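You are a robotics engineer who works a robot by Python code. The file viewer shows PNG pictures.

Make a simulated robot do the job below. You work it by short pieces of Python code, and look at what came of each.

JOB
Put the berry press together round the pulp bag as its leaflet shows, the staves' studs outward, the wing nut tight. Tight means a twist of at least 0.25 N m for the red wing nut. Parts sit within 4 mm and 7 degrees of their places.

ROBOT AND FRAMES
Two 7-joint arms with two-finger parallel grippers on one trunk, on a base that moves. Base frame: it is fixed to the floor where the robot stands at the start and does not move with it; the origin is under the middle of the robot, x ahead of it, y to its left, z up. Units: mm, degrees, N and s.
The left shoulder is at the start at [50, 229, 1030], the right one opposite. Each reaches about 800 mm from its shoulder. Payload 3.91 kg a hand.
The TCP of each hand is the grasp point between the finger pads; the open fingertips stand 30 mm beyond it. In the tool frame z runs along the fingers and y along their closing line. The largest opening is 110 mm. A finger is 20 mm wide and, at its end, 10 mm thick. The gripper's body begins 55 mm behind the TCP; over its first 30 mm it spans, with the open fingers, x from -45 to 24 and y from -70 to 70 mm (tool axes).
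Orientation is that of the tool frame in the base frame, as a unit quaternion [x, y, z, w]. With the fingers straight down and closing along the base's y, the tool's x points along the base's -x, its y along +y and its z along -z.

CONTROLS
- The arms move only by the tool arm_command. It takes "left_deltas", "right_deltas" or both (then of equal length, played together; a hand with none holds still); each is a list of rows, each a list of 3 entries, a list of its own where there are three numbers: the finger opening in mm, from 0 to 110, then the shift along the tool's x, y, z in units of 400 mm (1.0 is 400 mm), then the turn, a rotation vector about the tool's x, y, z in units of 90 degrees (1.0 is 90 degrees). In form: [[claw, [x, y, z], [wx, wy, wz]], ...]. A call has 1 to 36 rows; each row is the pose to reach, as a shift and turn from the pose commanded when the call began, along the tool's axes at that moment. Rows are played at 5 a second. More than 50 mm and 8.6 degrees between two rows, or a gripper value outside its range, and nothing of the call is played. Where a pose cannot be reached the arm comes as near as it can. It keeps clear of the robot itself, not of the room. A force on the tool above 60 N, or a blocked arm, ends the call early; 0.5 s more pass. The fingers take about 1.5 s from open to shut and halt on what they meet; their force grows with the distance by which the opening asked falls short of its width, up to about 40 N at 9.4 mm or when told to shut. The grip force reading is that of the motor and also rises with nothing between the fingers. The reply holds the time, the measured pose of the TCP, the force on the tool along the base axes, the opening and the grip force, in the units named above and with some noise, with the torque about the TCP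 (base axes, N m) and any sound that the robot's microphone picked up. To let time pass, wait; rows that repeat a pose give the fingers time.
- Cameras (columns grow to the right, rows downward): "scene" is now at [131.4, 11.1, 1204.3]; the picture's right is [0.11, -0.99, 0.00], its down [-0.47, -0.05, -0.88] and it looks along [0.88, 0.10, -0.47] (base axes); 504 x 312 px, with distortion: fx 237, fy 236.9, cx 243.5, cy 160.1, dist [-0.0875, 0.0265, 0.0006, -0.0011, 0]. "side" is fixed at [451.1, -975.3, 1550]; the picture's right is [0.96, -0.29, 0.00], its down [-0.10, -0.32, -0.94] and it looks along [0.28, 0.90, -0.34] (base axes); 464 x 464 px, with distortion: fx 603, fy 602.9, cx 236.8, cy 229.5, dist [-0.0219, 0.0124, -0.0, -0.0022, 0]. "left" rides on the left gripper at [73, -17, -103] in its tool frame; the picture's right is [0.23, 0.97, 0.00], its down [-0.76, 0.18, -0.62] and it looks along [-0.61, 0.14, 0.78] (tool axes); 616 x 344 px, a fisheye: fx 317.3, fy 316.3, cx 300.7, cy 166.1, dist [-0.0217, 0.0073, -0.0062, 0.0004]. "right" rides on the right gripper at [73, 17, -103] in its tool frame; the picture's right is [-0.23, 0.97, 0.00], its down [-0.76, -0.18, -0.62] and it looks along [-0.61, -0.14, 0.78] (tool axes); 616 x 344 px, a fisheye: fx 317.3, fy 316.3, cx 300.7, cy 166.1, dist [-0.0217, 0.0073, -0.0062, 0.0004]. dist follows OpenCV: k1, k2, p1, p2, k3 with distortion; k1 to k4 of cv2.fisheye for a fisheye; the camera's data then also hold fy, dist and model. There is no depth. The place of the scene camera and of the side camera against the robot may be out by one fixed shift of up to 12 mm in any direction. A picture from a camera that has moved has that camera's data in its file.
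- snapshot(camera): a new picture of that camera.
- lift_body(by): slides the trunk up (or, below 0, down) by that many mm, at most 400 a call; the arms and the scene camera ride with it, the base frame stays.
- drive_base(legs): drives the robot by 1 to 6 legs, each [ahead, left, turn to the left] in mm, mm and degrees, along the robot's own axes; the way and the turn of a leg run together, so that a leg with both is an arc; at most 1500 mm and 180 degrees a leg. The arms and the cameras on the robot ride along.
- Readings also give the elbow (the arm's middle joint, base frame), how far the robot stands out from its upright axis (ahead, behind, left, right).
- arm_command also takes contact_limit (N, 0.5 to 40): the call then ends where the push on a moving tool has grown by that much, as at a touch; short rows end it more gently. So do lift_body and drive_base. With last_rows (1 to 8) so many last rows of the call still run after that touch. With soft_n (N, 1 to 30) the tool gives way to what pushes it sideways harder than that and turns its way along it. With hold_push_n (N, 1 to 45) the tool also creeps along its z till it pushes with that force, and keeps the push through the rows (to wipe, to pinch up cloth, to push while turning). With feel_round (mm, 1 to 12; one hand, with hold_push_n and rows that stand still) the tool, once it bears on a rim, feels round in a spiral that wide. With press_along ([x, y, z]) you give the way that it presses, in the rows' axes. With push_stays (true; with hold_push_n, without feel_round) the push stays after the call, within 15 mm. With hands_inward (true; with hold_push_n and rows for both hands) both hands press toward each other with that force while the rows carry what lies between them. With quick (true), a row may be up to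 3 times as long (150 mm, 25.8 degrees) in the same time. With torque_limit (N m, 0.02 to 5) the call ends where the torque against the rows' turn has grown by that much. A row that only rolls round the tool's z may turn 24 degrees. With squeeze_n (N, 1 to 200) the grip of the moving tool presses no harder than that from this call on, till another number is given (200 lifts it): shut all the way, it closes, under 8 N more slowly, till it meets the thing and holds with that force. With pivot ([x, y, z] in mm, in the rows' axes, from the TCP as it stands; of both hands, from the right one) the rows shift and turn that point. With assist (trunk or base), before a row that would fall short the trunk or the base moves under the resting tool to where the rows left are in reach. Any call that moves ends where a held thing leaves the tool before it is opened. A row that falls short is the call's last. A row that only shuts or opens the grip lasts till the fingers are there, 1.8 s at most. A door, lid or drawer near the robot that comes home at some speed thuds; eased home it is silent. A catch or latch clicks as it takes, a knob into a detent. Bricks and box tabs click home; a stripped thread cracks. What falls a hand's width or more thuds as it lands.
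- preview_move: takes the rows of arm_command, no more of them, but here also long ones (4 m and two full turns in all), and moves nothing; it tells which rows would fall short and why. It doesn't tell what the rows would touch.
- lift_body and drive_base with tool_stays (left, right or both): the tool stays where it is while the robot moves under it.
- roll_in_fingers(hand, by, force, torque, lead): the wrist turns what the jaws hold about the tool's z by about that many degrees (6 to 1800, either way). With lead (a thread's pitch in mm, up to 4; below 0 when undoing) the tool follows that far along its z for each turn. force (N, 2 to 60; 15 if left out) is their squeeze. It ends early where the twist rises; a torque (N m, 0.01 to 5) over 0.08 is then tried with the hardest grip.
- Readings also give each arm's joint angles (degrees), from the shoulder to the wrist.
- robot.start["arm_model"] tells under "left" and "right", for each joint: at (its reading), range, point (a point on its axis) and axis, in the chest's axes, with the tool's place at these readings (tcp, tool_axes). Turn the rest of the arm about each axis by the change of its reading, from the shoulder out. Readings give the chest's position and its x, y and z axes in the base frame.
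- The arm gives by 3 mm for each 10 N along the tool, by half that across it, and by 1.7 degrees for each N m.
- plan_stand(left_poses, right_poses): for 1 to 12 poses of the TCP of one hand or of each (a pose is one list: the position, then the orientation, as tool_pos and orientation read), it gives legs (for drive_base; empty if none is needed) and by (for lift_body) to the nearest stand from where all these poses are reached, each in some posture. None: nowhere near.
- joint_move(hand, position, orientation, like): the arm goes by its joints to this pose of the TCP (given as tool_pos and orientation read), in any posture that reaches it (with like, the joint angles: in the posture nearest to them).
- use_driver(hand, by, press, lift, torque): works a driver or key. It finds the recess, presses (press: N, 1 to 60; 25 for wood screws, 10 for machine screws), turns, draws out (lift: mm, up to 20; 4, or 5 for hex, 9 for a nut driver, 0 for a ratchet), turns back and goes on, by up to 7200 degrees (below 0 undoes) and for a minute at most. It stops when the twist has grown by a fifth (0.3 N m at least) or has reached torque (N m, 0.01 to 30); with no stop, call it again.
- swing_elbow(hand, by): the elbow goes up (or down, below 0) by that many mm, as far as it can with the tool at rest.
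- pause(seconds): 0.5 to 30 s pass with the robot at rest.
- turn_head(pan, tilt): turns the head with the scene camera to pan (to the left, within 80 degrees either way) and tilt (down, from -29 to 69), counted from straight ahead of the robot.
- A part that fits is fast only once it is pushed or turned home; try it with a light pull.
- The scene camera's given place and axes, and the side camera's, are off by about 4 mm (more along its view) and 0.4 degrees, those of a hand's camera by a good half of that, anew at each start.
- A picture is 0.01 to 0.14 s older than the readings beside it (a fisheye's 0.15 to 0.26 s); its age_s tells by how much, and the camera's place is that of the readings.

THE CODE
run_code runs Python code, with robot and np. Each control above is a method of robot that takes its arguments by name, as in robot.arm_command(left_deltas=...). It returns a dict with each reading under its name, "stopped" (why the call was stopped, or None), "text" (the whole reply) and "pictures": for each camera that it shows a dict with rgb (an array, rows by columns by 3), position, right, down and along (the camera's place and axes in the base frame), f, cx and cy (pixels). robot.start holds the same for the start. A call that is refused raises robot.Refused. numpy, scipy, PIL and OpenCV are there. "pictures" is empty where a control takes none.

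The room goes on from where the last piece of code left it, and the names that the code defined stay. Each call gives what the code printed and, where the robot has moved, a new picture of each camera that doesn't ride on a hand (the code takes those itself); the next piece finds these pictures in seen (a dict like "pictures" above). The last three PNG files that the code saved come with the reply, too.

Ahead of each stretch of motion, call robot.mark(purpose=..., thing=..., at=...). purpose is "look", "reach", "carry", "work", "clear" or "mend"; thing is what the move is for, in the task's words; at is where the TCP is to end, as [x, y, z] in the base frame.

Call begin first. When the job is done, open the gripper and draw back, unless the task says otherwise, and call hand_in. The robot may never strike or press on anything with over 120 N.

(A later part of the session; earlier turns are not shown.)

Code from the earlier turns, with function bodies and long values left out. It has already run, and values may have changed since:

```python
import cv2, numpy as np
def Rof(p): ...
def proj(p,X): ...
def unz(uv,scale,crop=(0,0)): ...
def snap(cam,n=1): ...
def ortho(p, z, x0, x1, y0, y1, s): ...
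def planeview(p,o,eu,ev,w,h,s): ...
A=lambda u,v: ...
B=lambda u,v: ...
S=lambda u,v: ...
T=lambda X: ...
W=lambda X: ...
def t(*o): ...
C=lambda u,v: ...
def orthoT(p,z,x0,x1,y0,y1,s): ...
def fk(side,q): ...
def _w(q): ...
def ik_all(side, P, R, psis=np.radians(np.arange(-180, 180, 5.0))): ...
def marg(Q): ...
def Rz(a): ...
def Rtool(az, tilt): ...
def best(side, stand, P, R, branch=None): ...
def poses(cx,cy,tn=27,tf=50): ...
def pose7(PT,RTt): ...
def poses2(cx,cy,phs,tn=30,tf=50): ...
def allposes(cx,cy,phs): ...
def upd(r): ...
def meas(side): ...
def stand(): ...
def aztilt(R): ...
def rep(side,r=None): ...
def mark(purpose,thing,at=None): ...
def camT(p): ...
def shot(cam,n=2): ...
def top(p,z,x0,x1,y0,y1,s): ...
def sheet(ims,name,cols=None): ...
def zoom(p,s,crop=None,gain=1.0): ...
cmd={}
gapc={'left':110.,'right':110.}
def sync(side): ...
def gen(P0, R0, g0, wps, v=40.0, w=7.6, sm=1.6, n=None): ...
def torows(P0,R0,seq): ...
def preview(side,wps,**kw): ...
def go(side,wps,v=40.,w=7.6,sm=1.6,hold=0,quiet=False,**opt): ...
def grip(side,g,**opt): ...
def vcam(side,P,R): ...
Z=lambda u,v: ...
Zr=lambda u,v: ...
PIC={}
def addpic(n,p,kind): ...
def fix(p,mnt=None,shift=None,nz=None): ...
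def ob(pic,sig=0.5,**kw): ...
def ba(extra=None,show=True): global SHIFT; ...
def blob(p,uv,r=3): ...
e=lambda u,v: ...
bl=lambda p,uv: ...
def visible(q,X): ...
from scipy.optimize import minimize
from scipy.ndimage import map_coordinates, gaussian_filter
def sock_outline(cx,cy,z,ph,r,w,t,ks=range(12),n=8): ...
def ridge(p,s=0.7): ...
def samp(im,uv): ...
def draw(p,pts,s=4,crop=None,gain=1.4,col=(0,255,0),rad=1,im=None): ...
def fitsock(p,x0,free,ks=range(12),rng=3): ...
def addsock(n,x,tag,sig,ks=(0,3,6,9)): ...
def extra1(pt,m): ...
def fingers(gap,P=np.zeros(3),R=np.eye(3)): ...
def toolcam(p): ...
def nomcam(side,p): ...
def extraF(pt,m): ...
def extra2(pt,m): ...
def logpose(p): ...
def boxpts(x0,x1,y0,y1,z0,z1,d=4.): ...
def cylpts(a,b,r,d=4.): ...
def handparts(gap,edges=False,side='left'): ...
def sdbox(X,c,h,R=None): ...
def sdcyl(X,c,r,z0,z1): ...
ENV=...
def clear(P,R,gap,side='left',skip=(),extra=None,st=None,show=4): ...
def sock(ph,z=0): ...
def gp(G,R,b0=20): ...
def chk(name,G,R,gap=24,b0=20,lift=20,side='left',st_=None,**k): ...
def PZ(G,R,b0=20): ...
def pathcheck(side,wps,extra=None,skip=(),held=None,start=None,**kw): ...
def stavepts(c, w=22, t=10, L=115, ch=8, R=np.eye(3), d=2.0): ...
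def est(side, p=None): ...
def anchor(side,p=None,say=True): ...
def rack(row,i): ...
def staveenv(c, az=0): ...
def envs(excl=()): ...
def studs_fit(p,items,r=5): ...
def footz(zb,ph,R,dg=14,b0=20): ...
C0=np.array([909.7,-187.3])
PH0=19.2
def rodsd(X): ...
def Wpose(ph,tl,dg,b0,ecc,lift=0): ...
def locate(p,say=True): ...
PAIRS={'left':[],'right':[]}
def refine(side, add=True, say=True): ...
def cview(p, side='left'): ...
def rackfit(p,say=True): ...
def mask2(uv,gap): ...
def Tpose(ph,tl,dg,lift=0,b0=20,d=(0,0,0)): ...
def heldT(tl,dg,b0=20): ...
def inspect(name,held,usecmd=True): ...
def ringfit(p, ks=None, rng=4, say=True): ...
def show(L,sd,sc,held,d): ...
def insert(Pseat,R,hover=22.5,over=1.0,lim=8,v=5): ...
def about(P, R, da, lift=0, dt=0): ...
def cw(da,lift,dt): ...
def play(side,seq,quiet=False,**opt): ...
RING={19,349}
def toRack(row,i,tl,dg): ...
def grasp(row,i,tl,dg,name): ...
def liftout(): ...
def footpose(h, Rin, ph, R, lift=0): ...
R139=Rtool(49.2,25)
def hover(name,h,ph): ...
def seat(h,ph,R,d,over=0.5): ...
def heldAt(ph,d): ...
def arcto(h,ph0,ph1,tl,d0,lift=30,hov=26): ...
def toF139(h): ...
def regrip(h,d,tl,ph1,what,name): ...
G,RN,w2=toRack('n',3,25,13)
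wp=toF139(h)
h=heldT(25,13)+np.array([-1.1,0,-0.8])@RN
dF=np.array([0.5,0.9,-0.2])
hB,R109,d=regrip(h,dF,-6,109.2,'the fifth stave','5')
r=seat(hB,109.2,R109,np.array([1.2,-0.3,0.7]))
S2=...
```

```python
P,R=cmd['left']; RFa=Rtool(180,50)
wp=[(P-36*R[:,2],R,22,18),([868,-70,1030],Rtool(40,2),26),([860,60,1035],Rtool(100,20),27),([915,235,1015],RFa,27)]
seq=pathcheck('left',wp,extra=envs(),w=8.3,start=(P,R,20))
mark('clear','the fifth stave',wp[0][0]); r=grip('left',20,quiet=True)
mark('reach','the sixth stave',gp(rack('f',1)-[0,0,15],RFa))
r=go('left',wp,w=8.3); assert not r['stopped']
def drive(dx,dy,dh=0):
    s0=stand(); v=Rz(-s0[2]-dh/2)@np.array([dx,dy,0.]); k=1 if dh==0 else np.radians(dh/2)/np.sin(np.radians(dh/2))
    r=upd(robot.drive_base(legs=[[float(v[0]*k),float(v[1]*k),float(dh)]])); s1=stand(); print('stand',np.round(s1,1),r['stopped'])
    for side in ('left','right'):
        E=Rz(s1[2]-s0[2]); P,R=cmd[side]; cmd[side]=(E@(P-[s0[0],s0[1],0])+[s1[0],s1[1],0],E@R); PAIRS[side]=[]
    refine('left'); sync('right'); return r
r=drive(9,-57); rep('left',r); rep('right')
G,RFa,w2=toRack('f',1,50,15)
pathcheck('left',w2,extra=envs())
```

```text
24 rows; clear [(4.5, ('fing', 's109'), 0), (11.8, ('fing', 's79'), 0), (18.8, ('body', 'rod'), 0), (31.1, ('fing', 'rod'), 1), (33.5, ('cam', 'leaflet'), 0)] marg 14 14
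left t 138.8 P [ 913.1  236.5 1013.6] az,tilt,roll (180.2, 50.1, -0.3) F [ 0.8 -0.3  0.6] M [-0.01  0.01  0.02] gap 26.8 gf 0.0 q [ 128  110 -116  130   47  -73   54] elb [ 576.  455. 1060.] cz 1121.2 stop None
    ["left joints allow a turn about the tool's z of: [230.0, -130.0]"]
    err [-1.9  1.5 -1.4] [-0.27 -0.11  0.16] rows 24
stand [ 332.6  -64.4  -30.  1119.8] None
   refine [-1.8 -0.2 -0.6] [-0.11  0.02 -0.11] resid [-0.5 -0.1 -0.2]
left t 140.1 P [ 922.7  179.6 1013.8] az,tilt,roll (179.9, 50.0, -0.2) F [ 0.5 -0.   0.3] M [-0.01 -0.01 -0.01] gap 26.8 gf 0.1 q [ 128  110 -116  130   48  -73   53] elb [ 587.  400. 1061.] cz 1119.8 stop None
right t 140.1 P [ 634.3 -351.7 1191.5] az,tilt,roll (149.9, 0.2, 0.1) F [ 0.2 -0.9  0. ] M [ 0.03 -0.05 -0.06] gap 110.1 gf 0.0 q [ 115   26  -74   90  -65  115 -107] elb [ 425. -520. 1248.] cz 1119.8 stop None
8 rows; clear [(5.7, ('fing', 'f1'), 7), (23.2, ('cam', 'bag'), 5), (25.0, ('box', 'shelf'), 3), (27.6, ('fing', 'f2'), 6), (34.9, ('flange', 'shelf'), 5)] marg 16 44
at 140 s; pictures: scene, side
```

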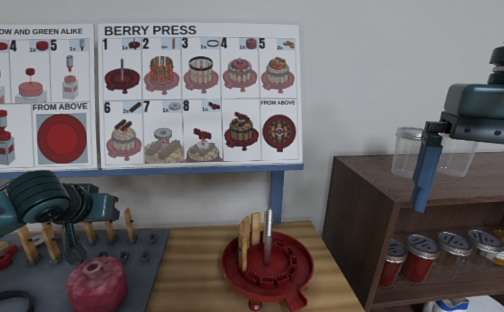

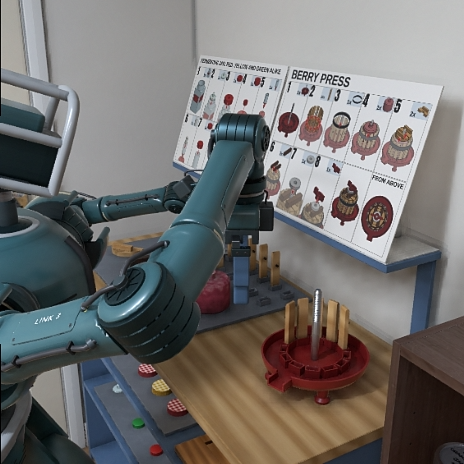

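```python
Lw=addpic('Lw',shot('left',3),'left'); dr=rackfit(Lw); scL=addpic('scL',shot('scene',8),'scene')
ROFF=np.clip(dr*0.7,-2.5,2.5)-[0,0,0.5]
G,RFa,w2=toRack('f',1,50,15)
r=go('left',w2,hold=1); refine('left'); assert not r['stopped']
Ls,h,d=grasp('f',1,50,15,'Ls4')
Xs=h@cmd['left'][1].T+cmd['left'][0]
sheet([draw(cview(Ls),Xs,4,(200,0,616,230),1.6)],'a.png')
def toRing(h,ph,tl,dd=np.zeros(3),hov=27):
    P,R=cmd['left']; g=P+20*R[:,2]; Rt=Rtool(ph-90,tl); far=g[0]>1020
    wp=[(P+[0,0,16],R,None,12),(P+[0,0,25],R,None,6)]
    if far: wp+=[(gp([1005,g[1]-25,958],R),R,None,30)]
    else: wp+=[(gp([962,g[1]-35,960],R),R,None,30)]
    if g[1]>240: wp+=[(gp([958,g[1]-100 if g[1]>330 else 150,978 if far else 970],R),R,None)]
    if g[1]>330: wp+=[(gp([950,130,985 if far else 978],R),R,None)]
    az=ph-90; f=lambda u:180+(az-180)*u
    wp+=[(gp([890,20,998],Rtool(f(.2),tl)),Rtool(f(.2),tl),None)]
    way=[a for a in (150,195,240,280) if a<ph-22]
    if not way: wp+=[(gp([845,-70,1000],Rtool(f(.6),tl)),Rtool(f(.6),tl),None)]
    for j,a in enumerate(way):
        u=(j+1.5)/(len(way)+1.2); Rw=Rtool(f(u),tl); rr=100 if a<190 else 92
        wp.append((gp([C0[0]+rr*np.cos(np.radians(a)),C0[1]+rr*np.sin(np.radians(a)),998],Rw),Rw,None))
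    Ph=footpose(h,None,ph,Rt,hov)-dd; a=np.radians(ph-18)
    wp+=[(Ph+11*np.array([np.cos(a-.5),np.sin(a-.5),0])+[0,0,6],Rt,None,30),(Ph,Rt,None,9)]
    return wp,Rt
wp,Rt=toRing(h,319.2,50,dd=np.array([-1.5,-1,-2]))
seq=pathcheck('left',wp,extra=envs(),held=h,w=8.3,skip=(('table','held'),)); preview('left',wp+[(footpose(h,None,319.2,Rt,-1),Rt,None)],w=8.3)
```

```text
rack offset [ 2.3 -1.2  1.2] {'f1': 0.5, 'f4': 0.1, 'f3': 0.3, 'n5': 0.4, 'f2': 0.3, 'f5': 0.5, 'n4': 0.2}
left t 142.1 P [1048.   189.6  935.6] az,tilt,roll (180.1, 49.7, -0.1) F [-0.9 -0.1 -0.1] M [ 0.02 -0.01 -0.02] gap 22.1 gf 0.0 q [ 118   90 -129  100   45  -46   62] elb [ 667.  366. 1118.] cz 1119.8 stop None
    ["left joints allow a turn about the tool's z of: [230.0, -110.0]"]
    err [ 0.3 -1.5 -1.1] [-0.08  0.28  0.09] rows 9
   refine [-0.5 -0.8 -0.1] [-0.07  0.1  -0.01] resid [ 0.1 -0.8  0.4]
   rack offset [ 0.1 -1.   1.6] {'f1': 1.1, 'f4': 0.3, 'f3': 0.3, 'f2': 2.4, 'f5': 1.0}
   gap 9.0 F [0.  0.6 0.1] in-hand off [-0.9  0.7  0.6]
25 rows; clear [(5.0, ('held', 'dish'), 24), (8.4, ('held', 's349'), 24), (12.5, ('fing', 's349'), 24), (13.5, ('box', 'shelf'), 3), (19.2, ('flange', 'shelf'), 2)] marg 6 15
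25 rows: left hand would fall short: row 17, 18, 19, 20, 21 (row 17: the arm would meet the other arm; short by 11.0 mm and 1.0 degrees; another posture of the arm reaches the last pose; with assist the robot looks for a place from which the rows are in reach)
at 143 s; pictures: scene, side, a.png
```

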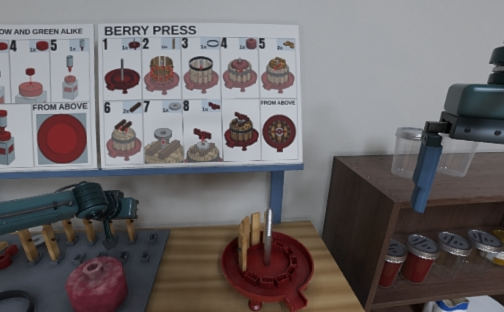

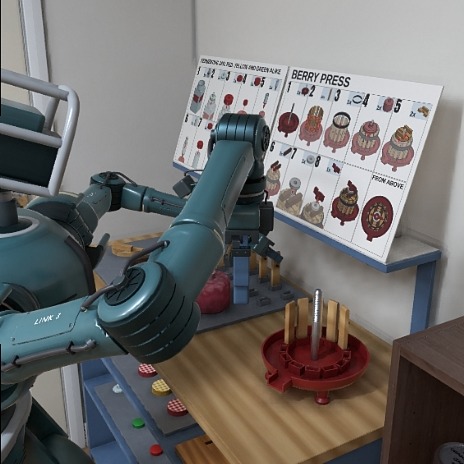

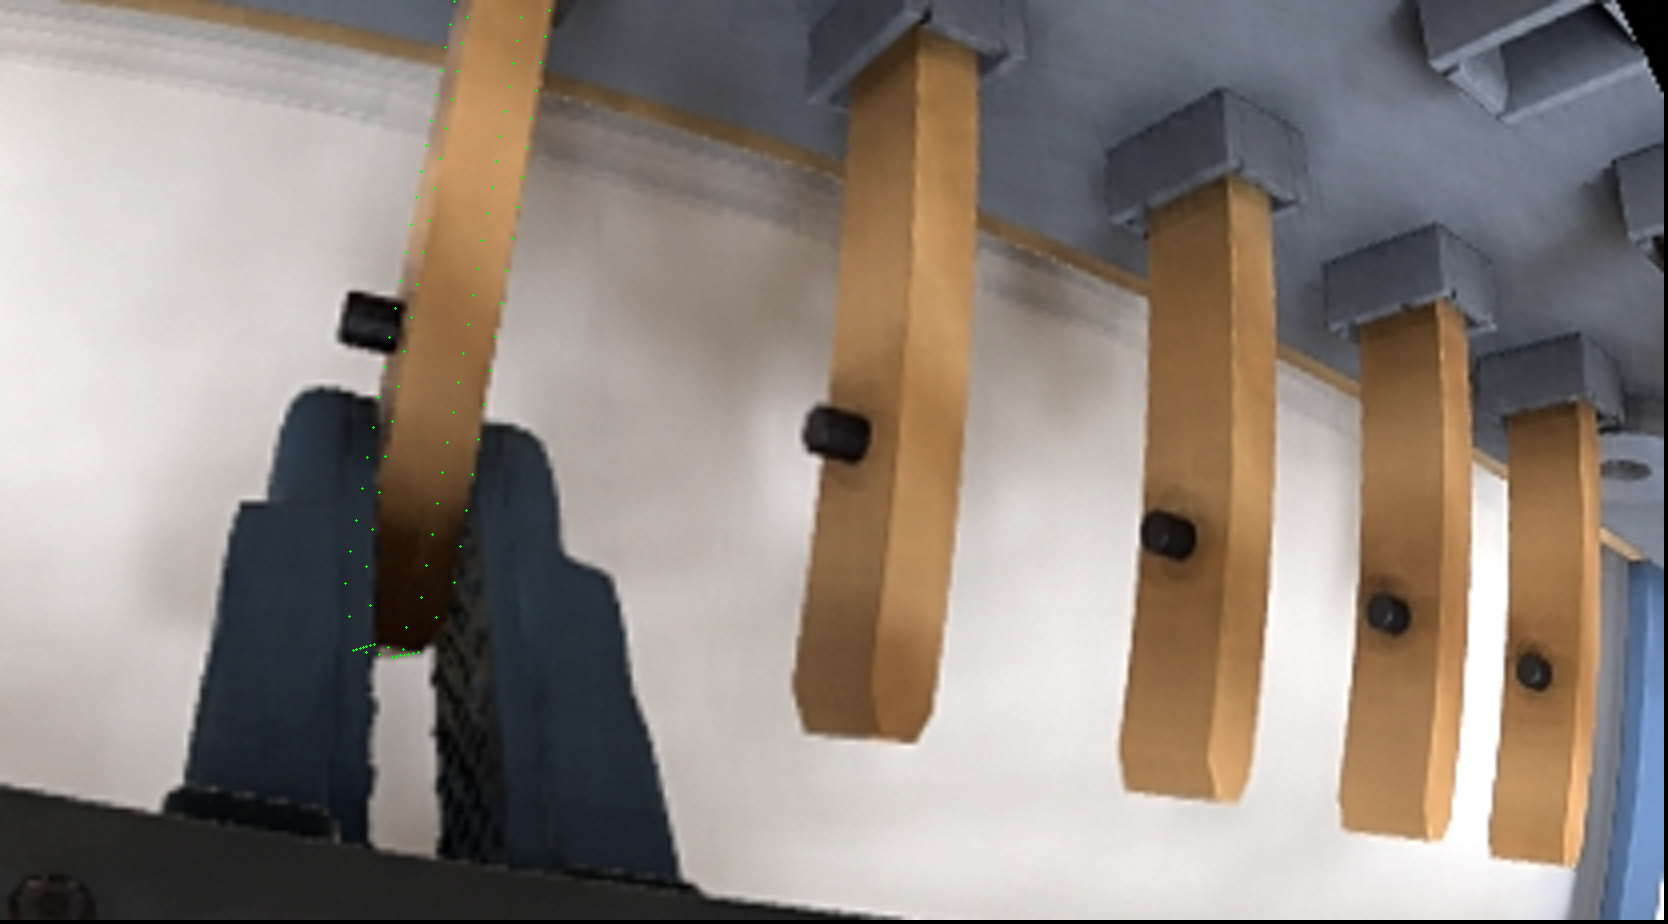

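```python
def toRing(h,ph,tl,dd=np.zeros(3),hov=27,rr=66):
    P,R=cmd['left']; g=P+20*R[:,2]; Rt=Rtool(ph-90,tl); far=g[0]>1020
    wp=[(P+[0,0,16],R,None,12),(P+[0,0,25],R,None,6)]
    if far: wp+=[(gp([1005,g[1]-25,958],R),R,None,30)]
    else: wp+=[(gp([962,g[1]-35,960],R),R,None,30)]
    if g[1]>240: wp+=[(gp([958,g[1]-100 if g[1]>330 else 150,978 if far else 970],R),R,None)]
    if g[1]>330: wp+=[(gp([950,130,985 if far else 978],R),R,None)]
    az=ph-90; f=lambda u:180+(az-180)*u
    u0=0.25 if az<180 else 0
    wp+=[(gp([895,20,998],Rtool(f(u0),tl)),Rtool(f(u0),tl),None)]
    u1=0.65 if az<180 else 0
    wp+=[(gp([838,-115,998],Rtool(f(u1),tl)),Rtool(f(u1),tl),None)]
    way=[a for a in (200,240,280) if a<ph-22]
    for j,a in enumerate(way):
        u=u1+(1-u1)*((j+1)/(len(way)+1))**(1 if az<180 else 1.6); Rw=Rtool(f(u),tl)
        wp.append((gp([C0[0]+rr*np.cos(np.radians(a)),C0[1]+rr*np.sin(np.radians(a)),996],Rw),Rw,None))
    Ph=footpose(h,None,ph,Rt,hov)-dd; a=np.radians(ph-80)
    wp+=[(Ph+11*np.array([np.cos(a),np.sin(a),0])+[0,0,5],Rt,None,30),(Ph,Rt,None,9)]
    return wp,Rt
wp,Rt=toRing(h,319.2,50,dd=np.array([-1.5,-1,-2]),rr=62)
seq=pathcheck('left',wp,extra=envs(),held=h,w=8.3,skip=(('table','held'),)); preview('left',wp+[(footpose(h,None,319.2,Rt,-1),Rt,None)],w=8.3)
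print([int(best('left',stand(),P,R,branch=-1)[0]) for P,R,g in seq])
```

```text
24 rows; clear [(5.0, ('held', 'dish'), 23), (8.4, ('held', 's349'), 23), (12.5, ('fing', 's349'), 23), (13.3, ('box', 'shelf'), 3), (18.9, ('flange', 'shelf'), 2)] marg 6 15
25 rows: every row is in reach
[44, 43, 43, 40, 33, 27, 20, 15, 11, 8, 6, 7, 9, 13, 20, 24, 24, 23, 22, 19, 16, 15, 15, 15]
at 143 s; pictures: scene, side
```

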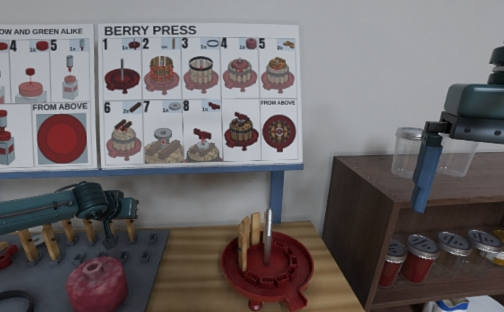

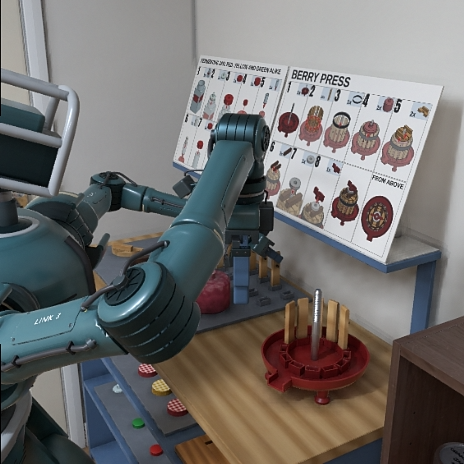

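```python
import inspect as _insp
wp=[w if np.linalg.norm(w[0]+20*w[1][:,2]-[895,20,998])>1 else (gp([935,5,998],w[1]),w[1],None) for w in wp]
seq=pathcheck('left',wp,extra=envs(),held=h,w=8.3,skip=(('table','held'),)); preview('left',wp,w=8.3)
mark('carry','the sixth stave',footpose(h,None,319.2,Rt,0))
r=go('left',wp,w=8.3,hold=1); refine('left')
Lt,d=hover('t6',h,319.2)
```

```text
24 rows; clear [(5.0, ('held', 'dish'), 23), (8.4, ('held', 's349'), 23), (12.5, ('fing', 's349'), 23), (13.3, ('box', 'shelf'), 3), (18.9, ('flange', 'shelf'), 2)] marg 12 15
24 rows: every row is in reach
left t 148.1 P [ 951.7 -238.1  993.2] az,tilt,roll (229.2, 50.1, -0.0) F [-0.1 -0.1 -0.3] M [-0.02 -0.01 -0.03] gap 9.0 gf 40.3 q [  97   -3 -110   41   66 -107  116] elb [ 742.  -72. 1151.] cz 1119.5 stop None
    ["left joints allow a turn about the tool's z of: [290.0, -60.0]"]
    err [ 0.7  1.7 -1.1] [ 0.06 -0.11 -0.04] rows 25
   refine [0.1 0.3 0.2] [-0.02 -0.02  0.01] resid [0.3 0.8 0.2]
   ringfit true-cmd [-1.2 -3.3 -0.6] score 0.066 n 166 reading-cmd [0.3 0.8 0.2]
   foot radial 1.7 tang -1.3 z 884.6
at 148 s; pictures: scene, side, a.png
```

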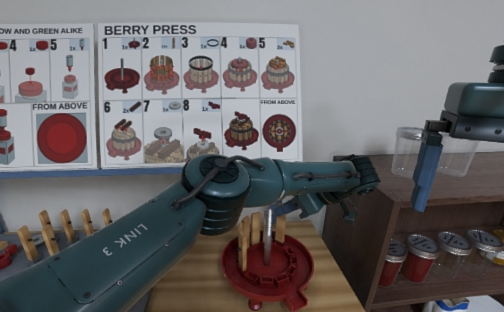

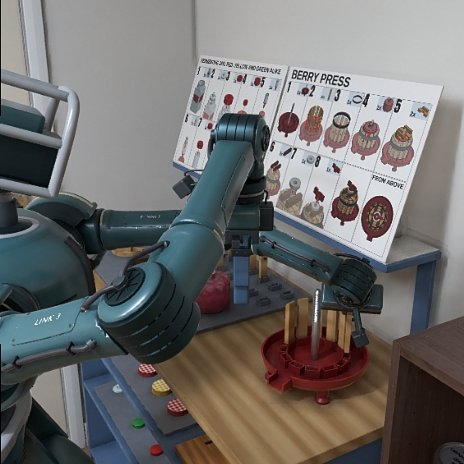

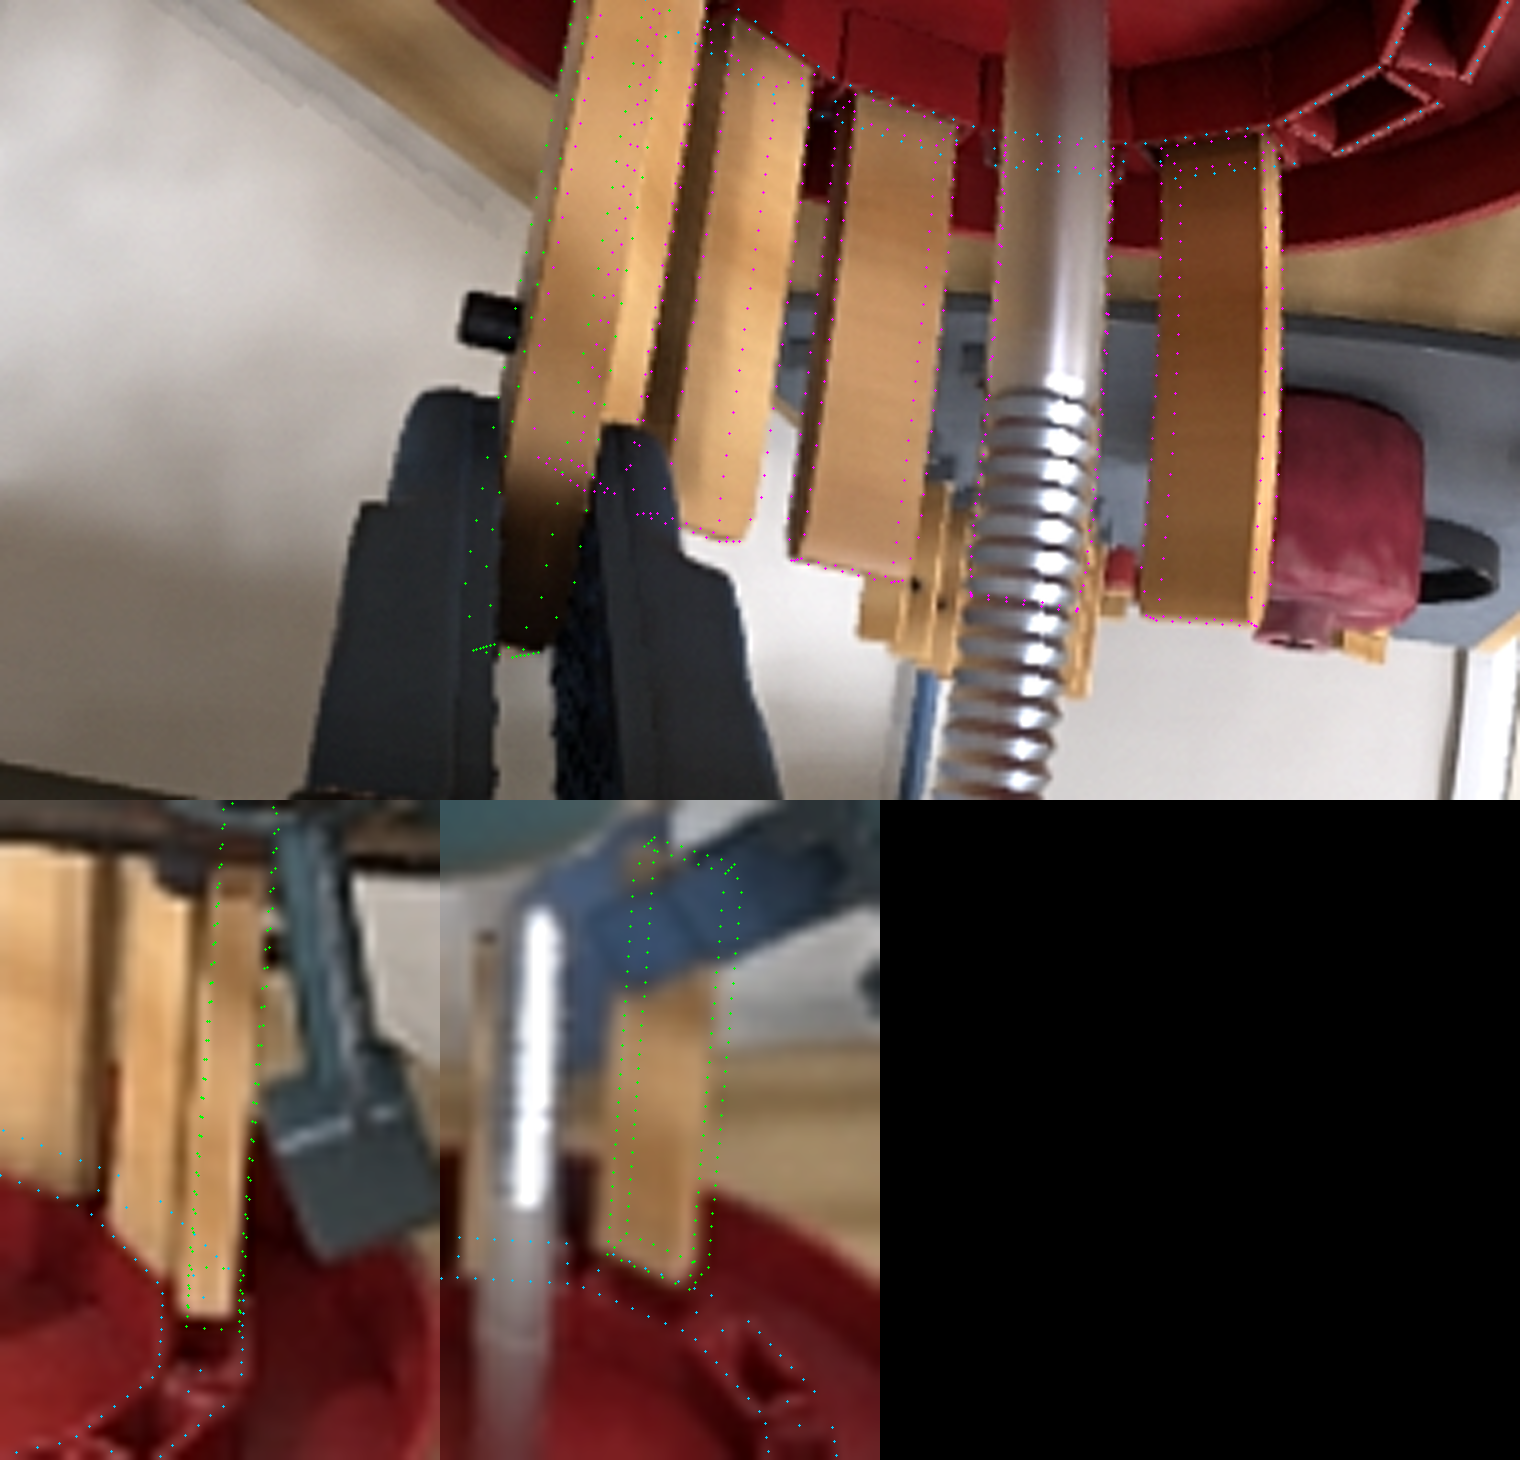

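```python
def aligned(p):
    q=fix(p); X=sock_outline(C0[0],C0[1],876,PH0,64.9,26.6,15.1); im=ridge(p,0.65); Rm=Rof(q)
    f=lambda s:-samp(im,proj(q,X)+s).mean()
    g=np.arange(-2,2.1,.5); s=min(((a,b) for a in g for b in g),key=lambda s:f(np.array(s)))
    s=minimize(f,s,method='Nelder-Mead',options=dict(initial_simplex=np.vstack([s,s+np.eye(2)*.3]),xatol=.02)).x
    q['cx']+=s[0]; q['cy']+=s[1]; return q,s
def footfit(pics,h,d0,prior=2.0):
    P,R=cmd['left']; X=h@R.T+P; z0=X[:,2].min(); X=X[X[:,2]<z0+45]; items=[]
    for p in pics:
        q,s=aligned(p); g=gaussian_filter(p['rgb'][...,1].astype(float)**0.7,0.5); uv=proj(q,X+d0); hull=cv2.convexHull(uv.astype(np.float32),returnPoints=False)[:,0]
        Ps=[];Ns=[]; c=uv.mean(0)
        for a,b in zip(hull,np.roll(hull,-1)):
            if X[a,2]>z0+35 and X[b,2]>z0+35: continue
            L=np.linalg.norm(uv[b]-uv[a]); t_=(uv[b]-uv[a])/max(L,1e-6); n=np.array([t_[1],-t_[0]]); n*=np.sign(n@((uv[a]+uv[b])/2-c))
            for u in np.arange(0.25,L,0.5)/max(L,1e-6): Ps.append(X[a]+u*(X[b]-X[a])); Ns.append(n)
        items.append((q,g,np.array(Ps),np.array(Ns))); print('   ring shift px',s.round(2),end='')
    def cost(d):
        t=0
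        for q,g,Ps,Ns in items:
            uv=proj(q,Ps+d); t+=np.mean(samp(g,uv-0.7*Ns)-samp(g,uv+0.7*Ns))
        return -t*(1-0.01*((d-d0)**2).sum()/prior**2)
    gg=np.arange(-3,3.1,1); d=min((d0+np.array([a,b,c]) for a in gg for b in gg for c in (-2,0,2)),key=cost)
    o=minimize(cost,d,method='Nelder-Mead',options=dict(initial_simplex=np.vstack([d,d+np.eye(3)*.5]),xatol=.03)); print('  footfit',o.x.round(1),round(-o.fun,1)); return o.x
d2=footfit([PIC['sdt6'],PIC['sct6']],h,np.array([-0.5,-1,0.]))
show(Lt,PIC['sdt6'],PIC['sct6'],h,d2)
```

```text
ring shift px [-0.1   0.04]   ring shift px [0.24 0.3 ]  footfit [ 0.3  0.1 -0.1] 16.3
at 148 s; pictures: a.png
```

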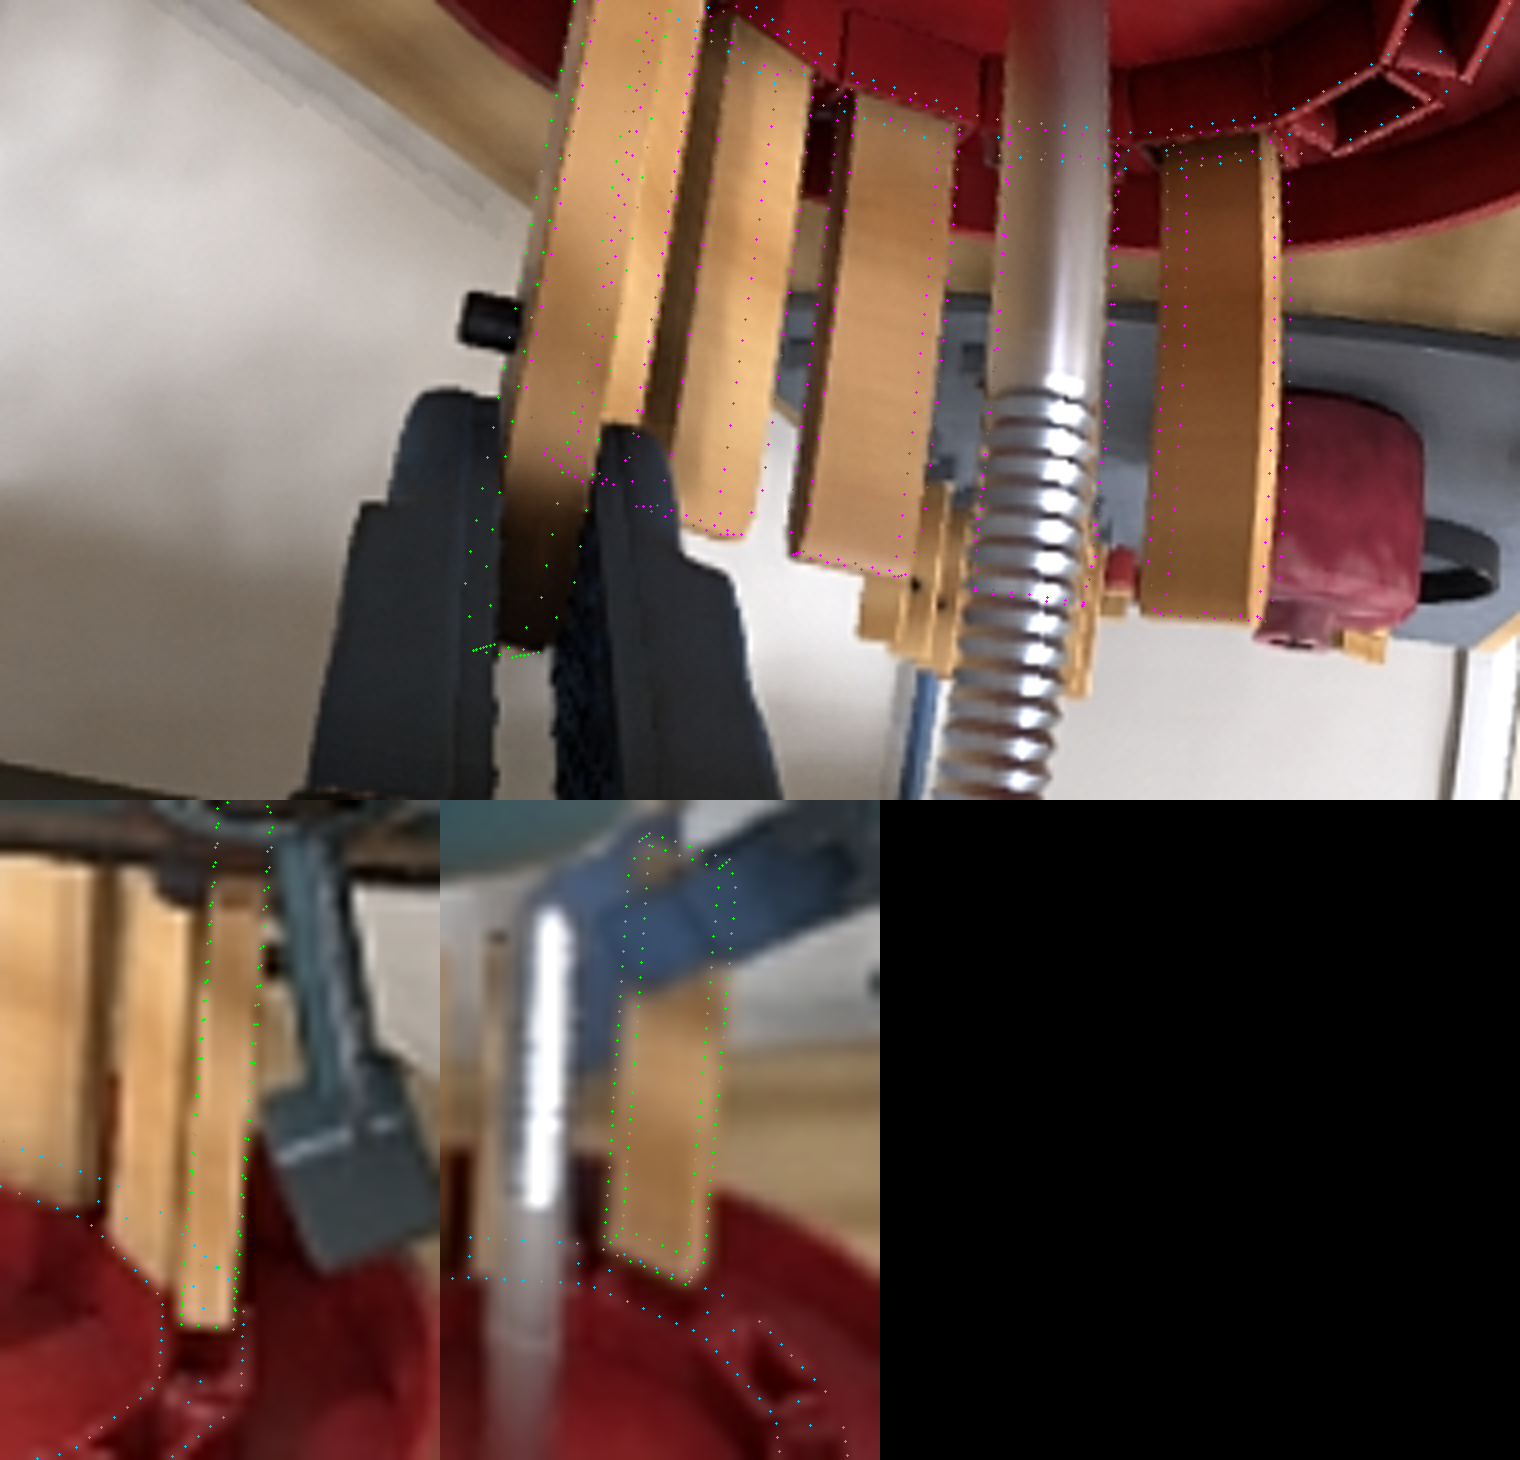

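```python
d=np.array([0.0,-0.6,-0.3])
r=seat(h,319.2,Rt,d)
print(footpose(h,None,319.2,Rt,0))
sheet([zoom(shot('left',2),4,(170,0,550,200),1.5)],'a.png')
```

```text
left t 150.0 P [ 949.7 -241.   966.4] az,tilt,roll (229.1, 50.2, -0.2) F [0.2 0.9 3. ] M [ 0.04 -0.07 -0.01] gap 9.0 gf 40.0 q [  94   -3 -110   40   65 -105  118] elb [ 740.  -74. 1135.] cz 1119.6 stop None
[ 949.46 -240.82  965.3 ]
at 150 s; pictures: scene, side, a.png
```

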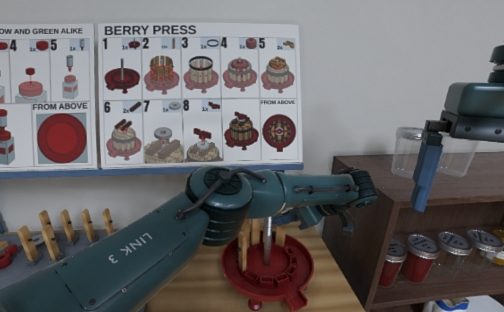

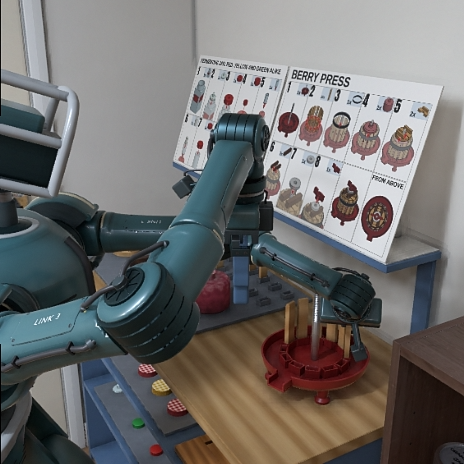

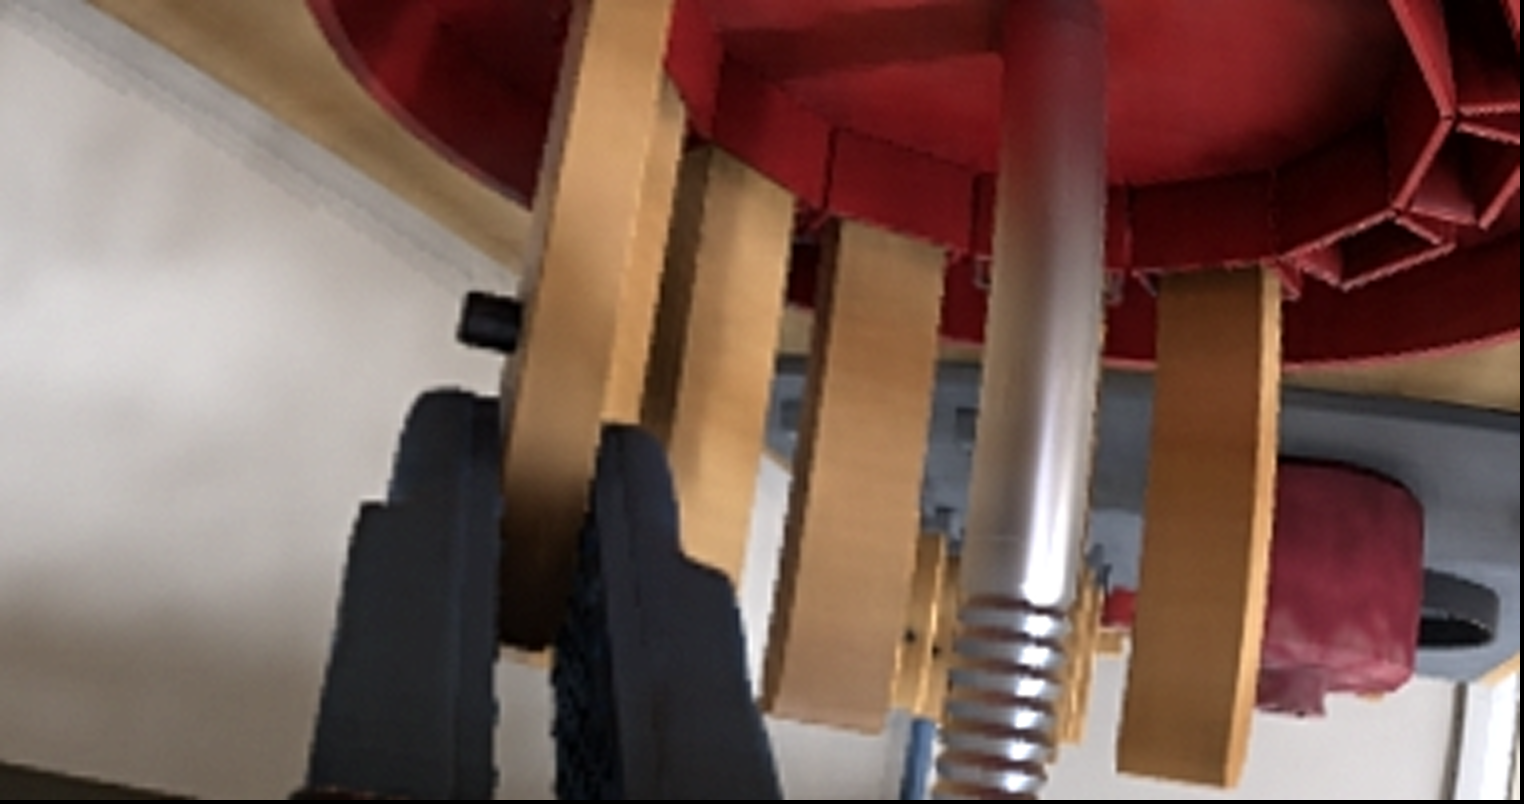

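```python
RING.add(319)
def back_to_rack(row,i,tl,dg,mid,what_done,what,name):
    P,R=cmd['left']; G,Rr,w2=toRack(row,i,tl,dg)
    wp=[(P-38*R[:,2],R,22,18)]+mid+w2
    P0=cmd['left']; g0=gapc['left']; gapc['left']=20
    seq=pathcheck('left',wp,extra=envs(),w=8.3); pv=preview('left',wp,w=8.3); gapc['left']=g0
    assert 'every row' in pv['text']
    mind=min(clear(P,R,g,extra=envs(),show=1)[0][0] for P,R,g in seq); assert mind>3.5,mind
    mark('clear',what_done,wp[0][0]); r=grip('left',20,quiet=True)
    mark('reach',what,gp(G,Rr))
    r=go('left',wp,w=8.3,hold=1); refine('left'); assert not r['stopped']
    return grasp(row,i,tl,dg,name)
def carry(h,ph,tl,what,name,dd=np.zeros(3),rr=64):
    wp,Rt=toRing(h,ph,tl,dd=dd,rr=rr)
    wp=[w if np.linalg.norm(w[0]+20*w[1][:,2]-[895,20,998])>1 or tl<40 else (gp([935 if ph>250 else 915,5,998],w[1]),w[1],None) for w in wp]
    seq=pathcheck('left',wp,extra=envs(),held=h,w=8.3,skip=(('table','held'),('dish','held'))); pv=preview('left',wp,w=8.3)
    assert 'every row' in pv['text']
    E={**ENV,**envs()}; mind=min(min(clear(P,R,9,extra=envs(),show=1)[0][0],min(f(h@R.T+P).min() for k,f in E.items() if k not in('dish','table'))) for P,R,g in seq); assert mind>6,mind
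    mark('carry',what,footpose(h,None,ph,Rt,0))
    r=go('left',wp,w=8.3,hold=1); refine('left'); assert not r['stopped']
    L,d=hover(name,h,ph); d2=footfit([PIC['sd'+name],PIC['sc'+name]],h,d*0.4); show(L,PIC['sd'+name],PIC['sc'+name],h,d2)
    return Rt,d,d2
ROFF=np.array([0.5,-1,0.8])
Ls,h,d=back_to_rack('f',2,50,15,[([885,-225,1060],Rtool(210,46),26),([905,-60,1060],Rtool(190,44),27),([950,130,1010],Rtool(180,48),27)],'the sixth stave','the seventh stave','Ls5')
Rt,d,d2=carry(h,289.2,50,'the seventh stave','t7')
```

```text
23 rows; clear [(4.8, ('fing', 's319'), 0), (5.0, ('fing', 'f2'), 22), (9.7, ('fing', 's349'), 0), (12.6, ('fing', 'rod'), 4), (25.1, ('box', 'shelf'), 18)] marg 12 48
23 rows: every row is in reach
left t 155.5 P [1047.2  252.   936.5] az,tilt,roll (179.9, 50.0, -0.0) F [1.1 0.  0.2] M [-0.03 -0.    0.02] gap 22.9 gf 0.1 q [ 120   97 -128   96   51  -42   48] elb [ 636.  386. 1102.] cz 1122.1 stop None
    ["left joints allow a turn about the tool's z of: [220.0, -130.0]"]
    err [ 0.6  0.9 -0.7] [-0.01  0.02 -0.11] rows 24
   refine [0.2 0.1 0.1] [ 0.01 -0.   -0.03] resid [0.4 0.2 0.3]
   rack offset [ 1.4 -0.6  0.9] {'f4': 0.7, 'f3': 0.3, 'f2': 0.2, 'f5': 0.1, 'n4': 0.4}
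   gap 9.1 F [ 0.8 -0.6 -0.7] in-hand off [ 0.6  0.4 -0.9]
23 rows; clear [(9.9, ('held', 's319'), 22), (13.0, ('box', 'shelf'), 3), (14.5, ('fing', 's319'), 22), (18.9, ('flange', 'shelf'), 2), (22.5, ('held', 's109'), 15)] marg 12 25
23 rows: every row is in reach
left t 161.3 P [ 916.  -254.3  991.5] az,tilt,roll (199.3, 50.1, -0.0) F [-0.1  1.2  0. ] M [0.   0.   0.01] gap 9.0 gf 40.2 q [ 102   11 -108   77   59  -98  114] elb [ 776.   -6. 1175.] cz 1117.2 stop None
    ["left joints allow a turn about the tool's z of: [290.0, -80.0]"]
    err [ 0.  -0.4 -2.2] [ 0.   -0.14  0.07] rows 24
   refine [ 0.  -0.1 -0.6] [ 0.05 -0.04  0.01] resid [-0.  -0.1 -1.2]
   ringfit true-cmd [-1.6 -1.8 -2.3] score 0.043 n 151 reading-cmd [-0.  -0.1 -1.2]
   foot radial 1.1 tang -2.0 z 880.1
   ring shift px [-0.05  0.12]   ring shift px [0.21 0.26]  footfit [-1.4 -0.9 -0.7] 18.3
at 161 s; pictures: scene, side, a.png
```

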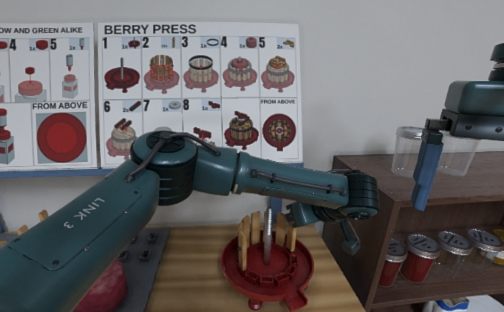

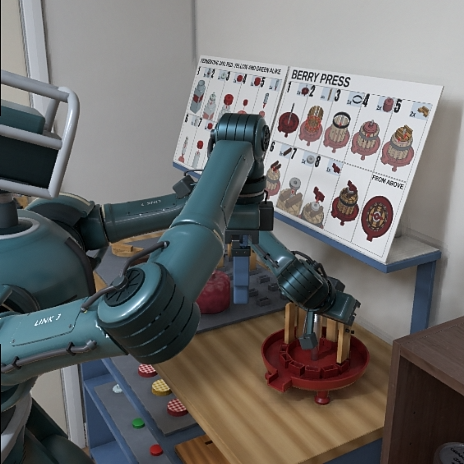

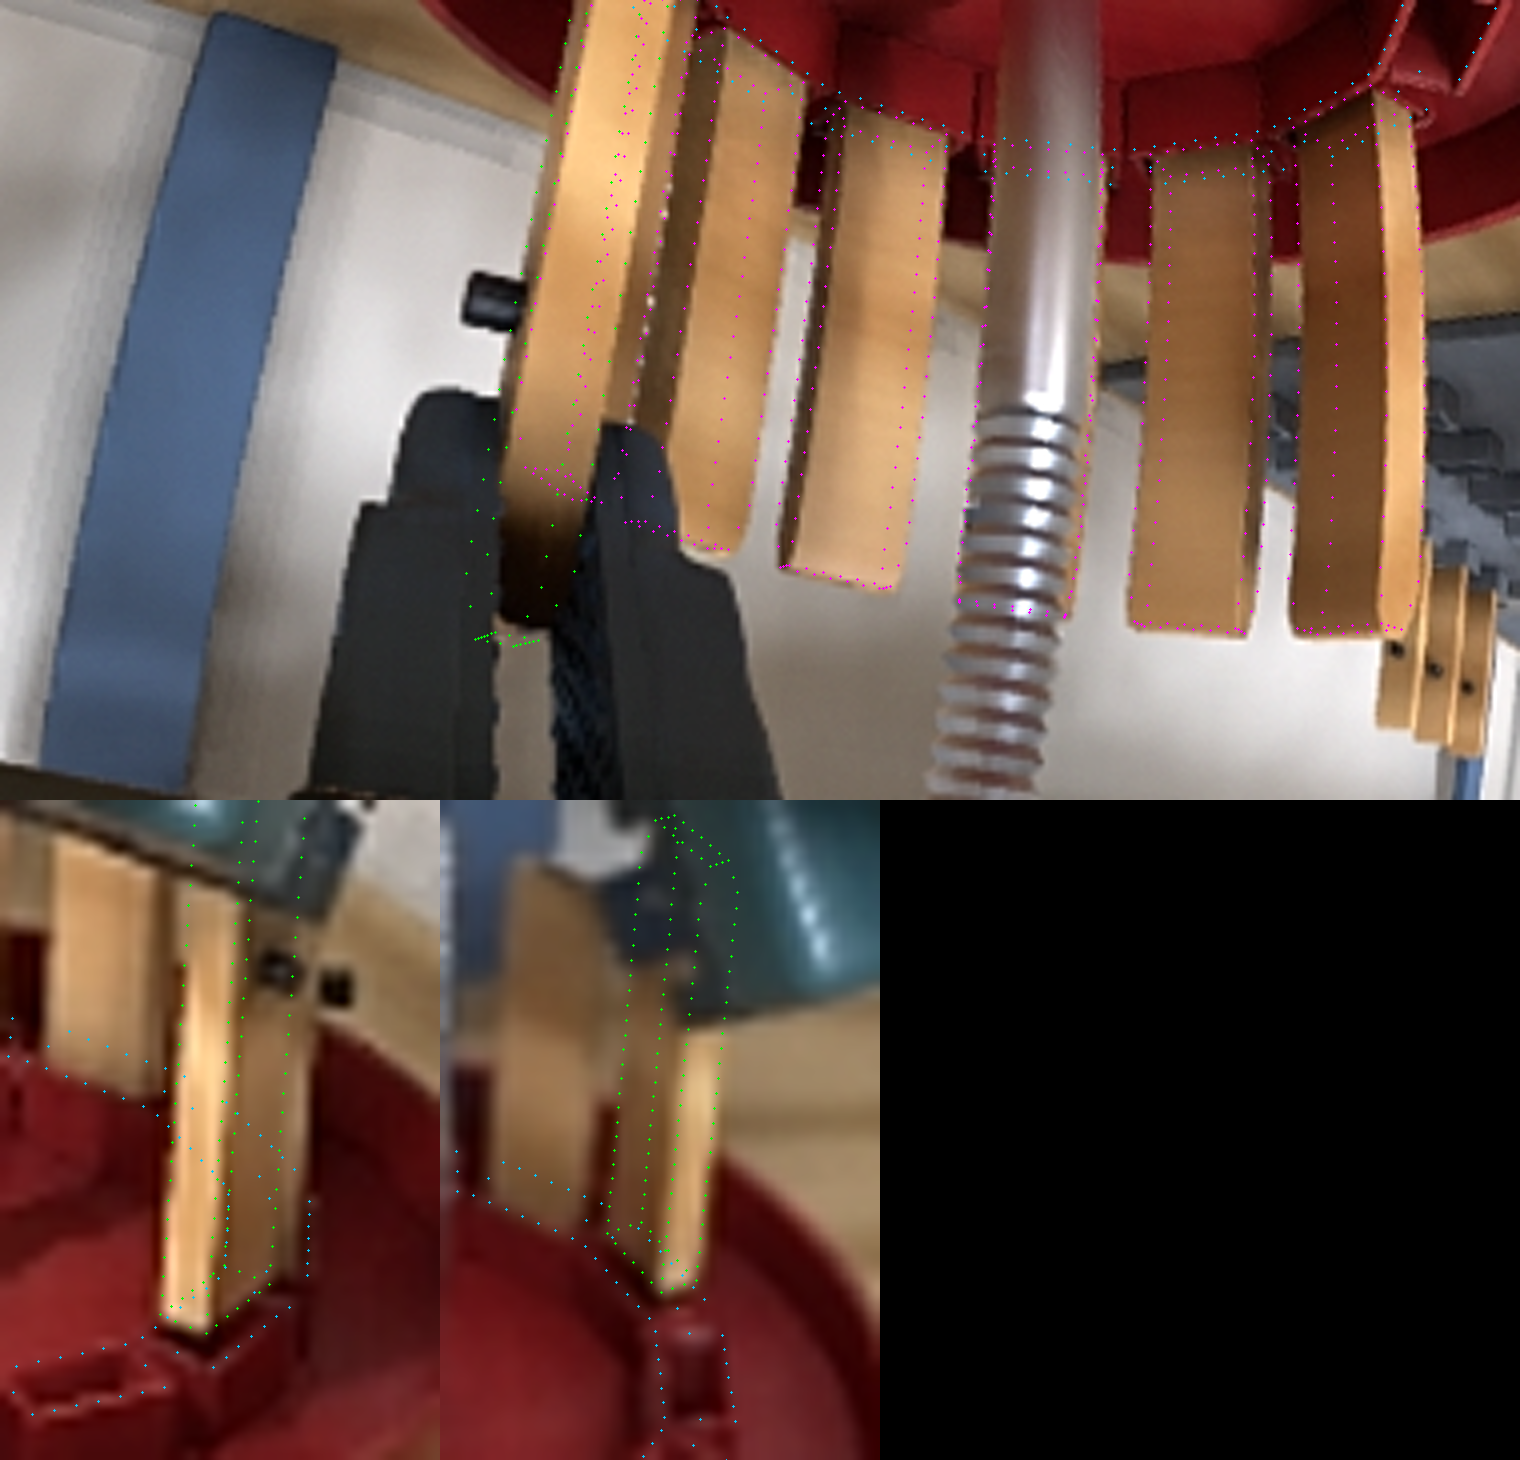

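```python
import inspect
r=seat(h,289.2,Rt,np.array([-1.4,-1.1,-1.3]))
```

```text
left t 162.9 P [ 916.8 -254.1  969.2] az,tilt,roll (199.1, 50.5, -0.2) F [ 2.3 -0.1  4.1] M [ 0.02 -0.17 -0.04] gap 9.0 gf 40.6 q [  99   11 -109   77   57  -97  116] elb [ 777.   -8. 1160.] cz 1117.3 stop None
at 163 s; pictures: scene, side
```

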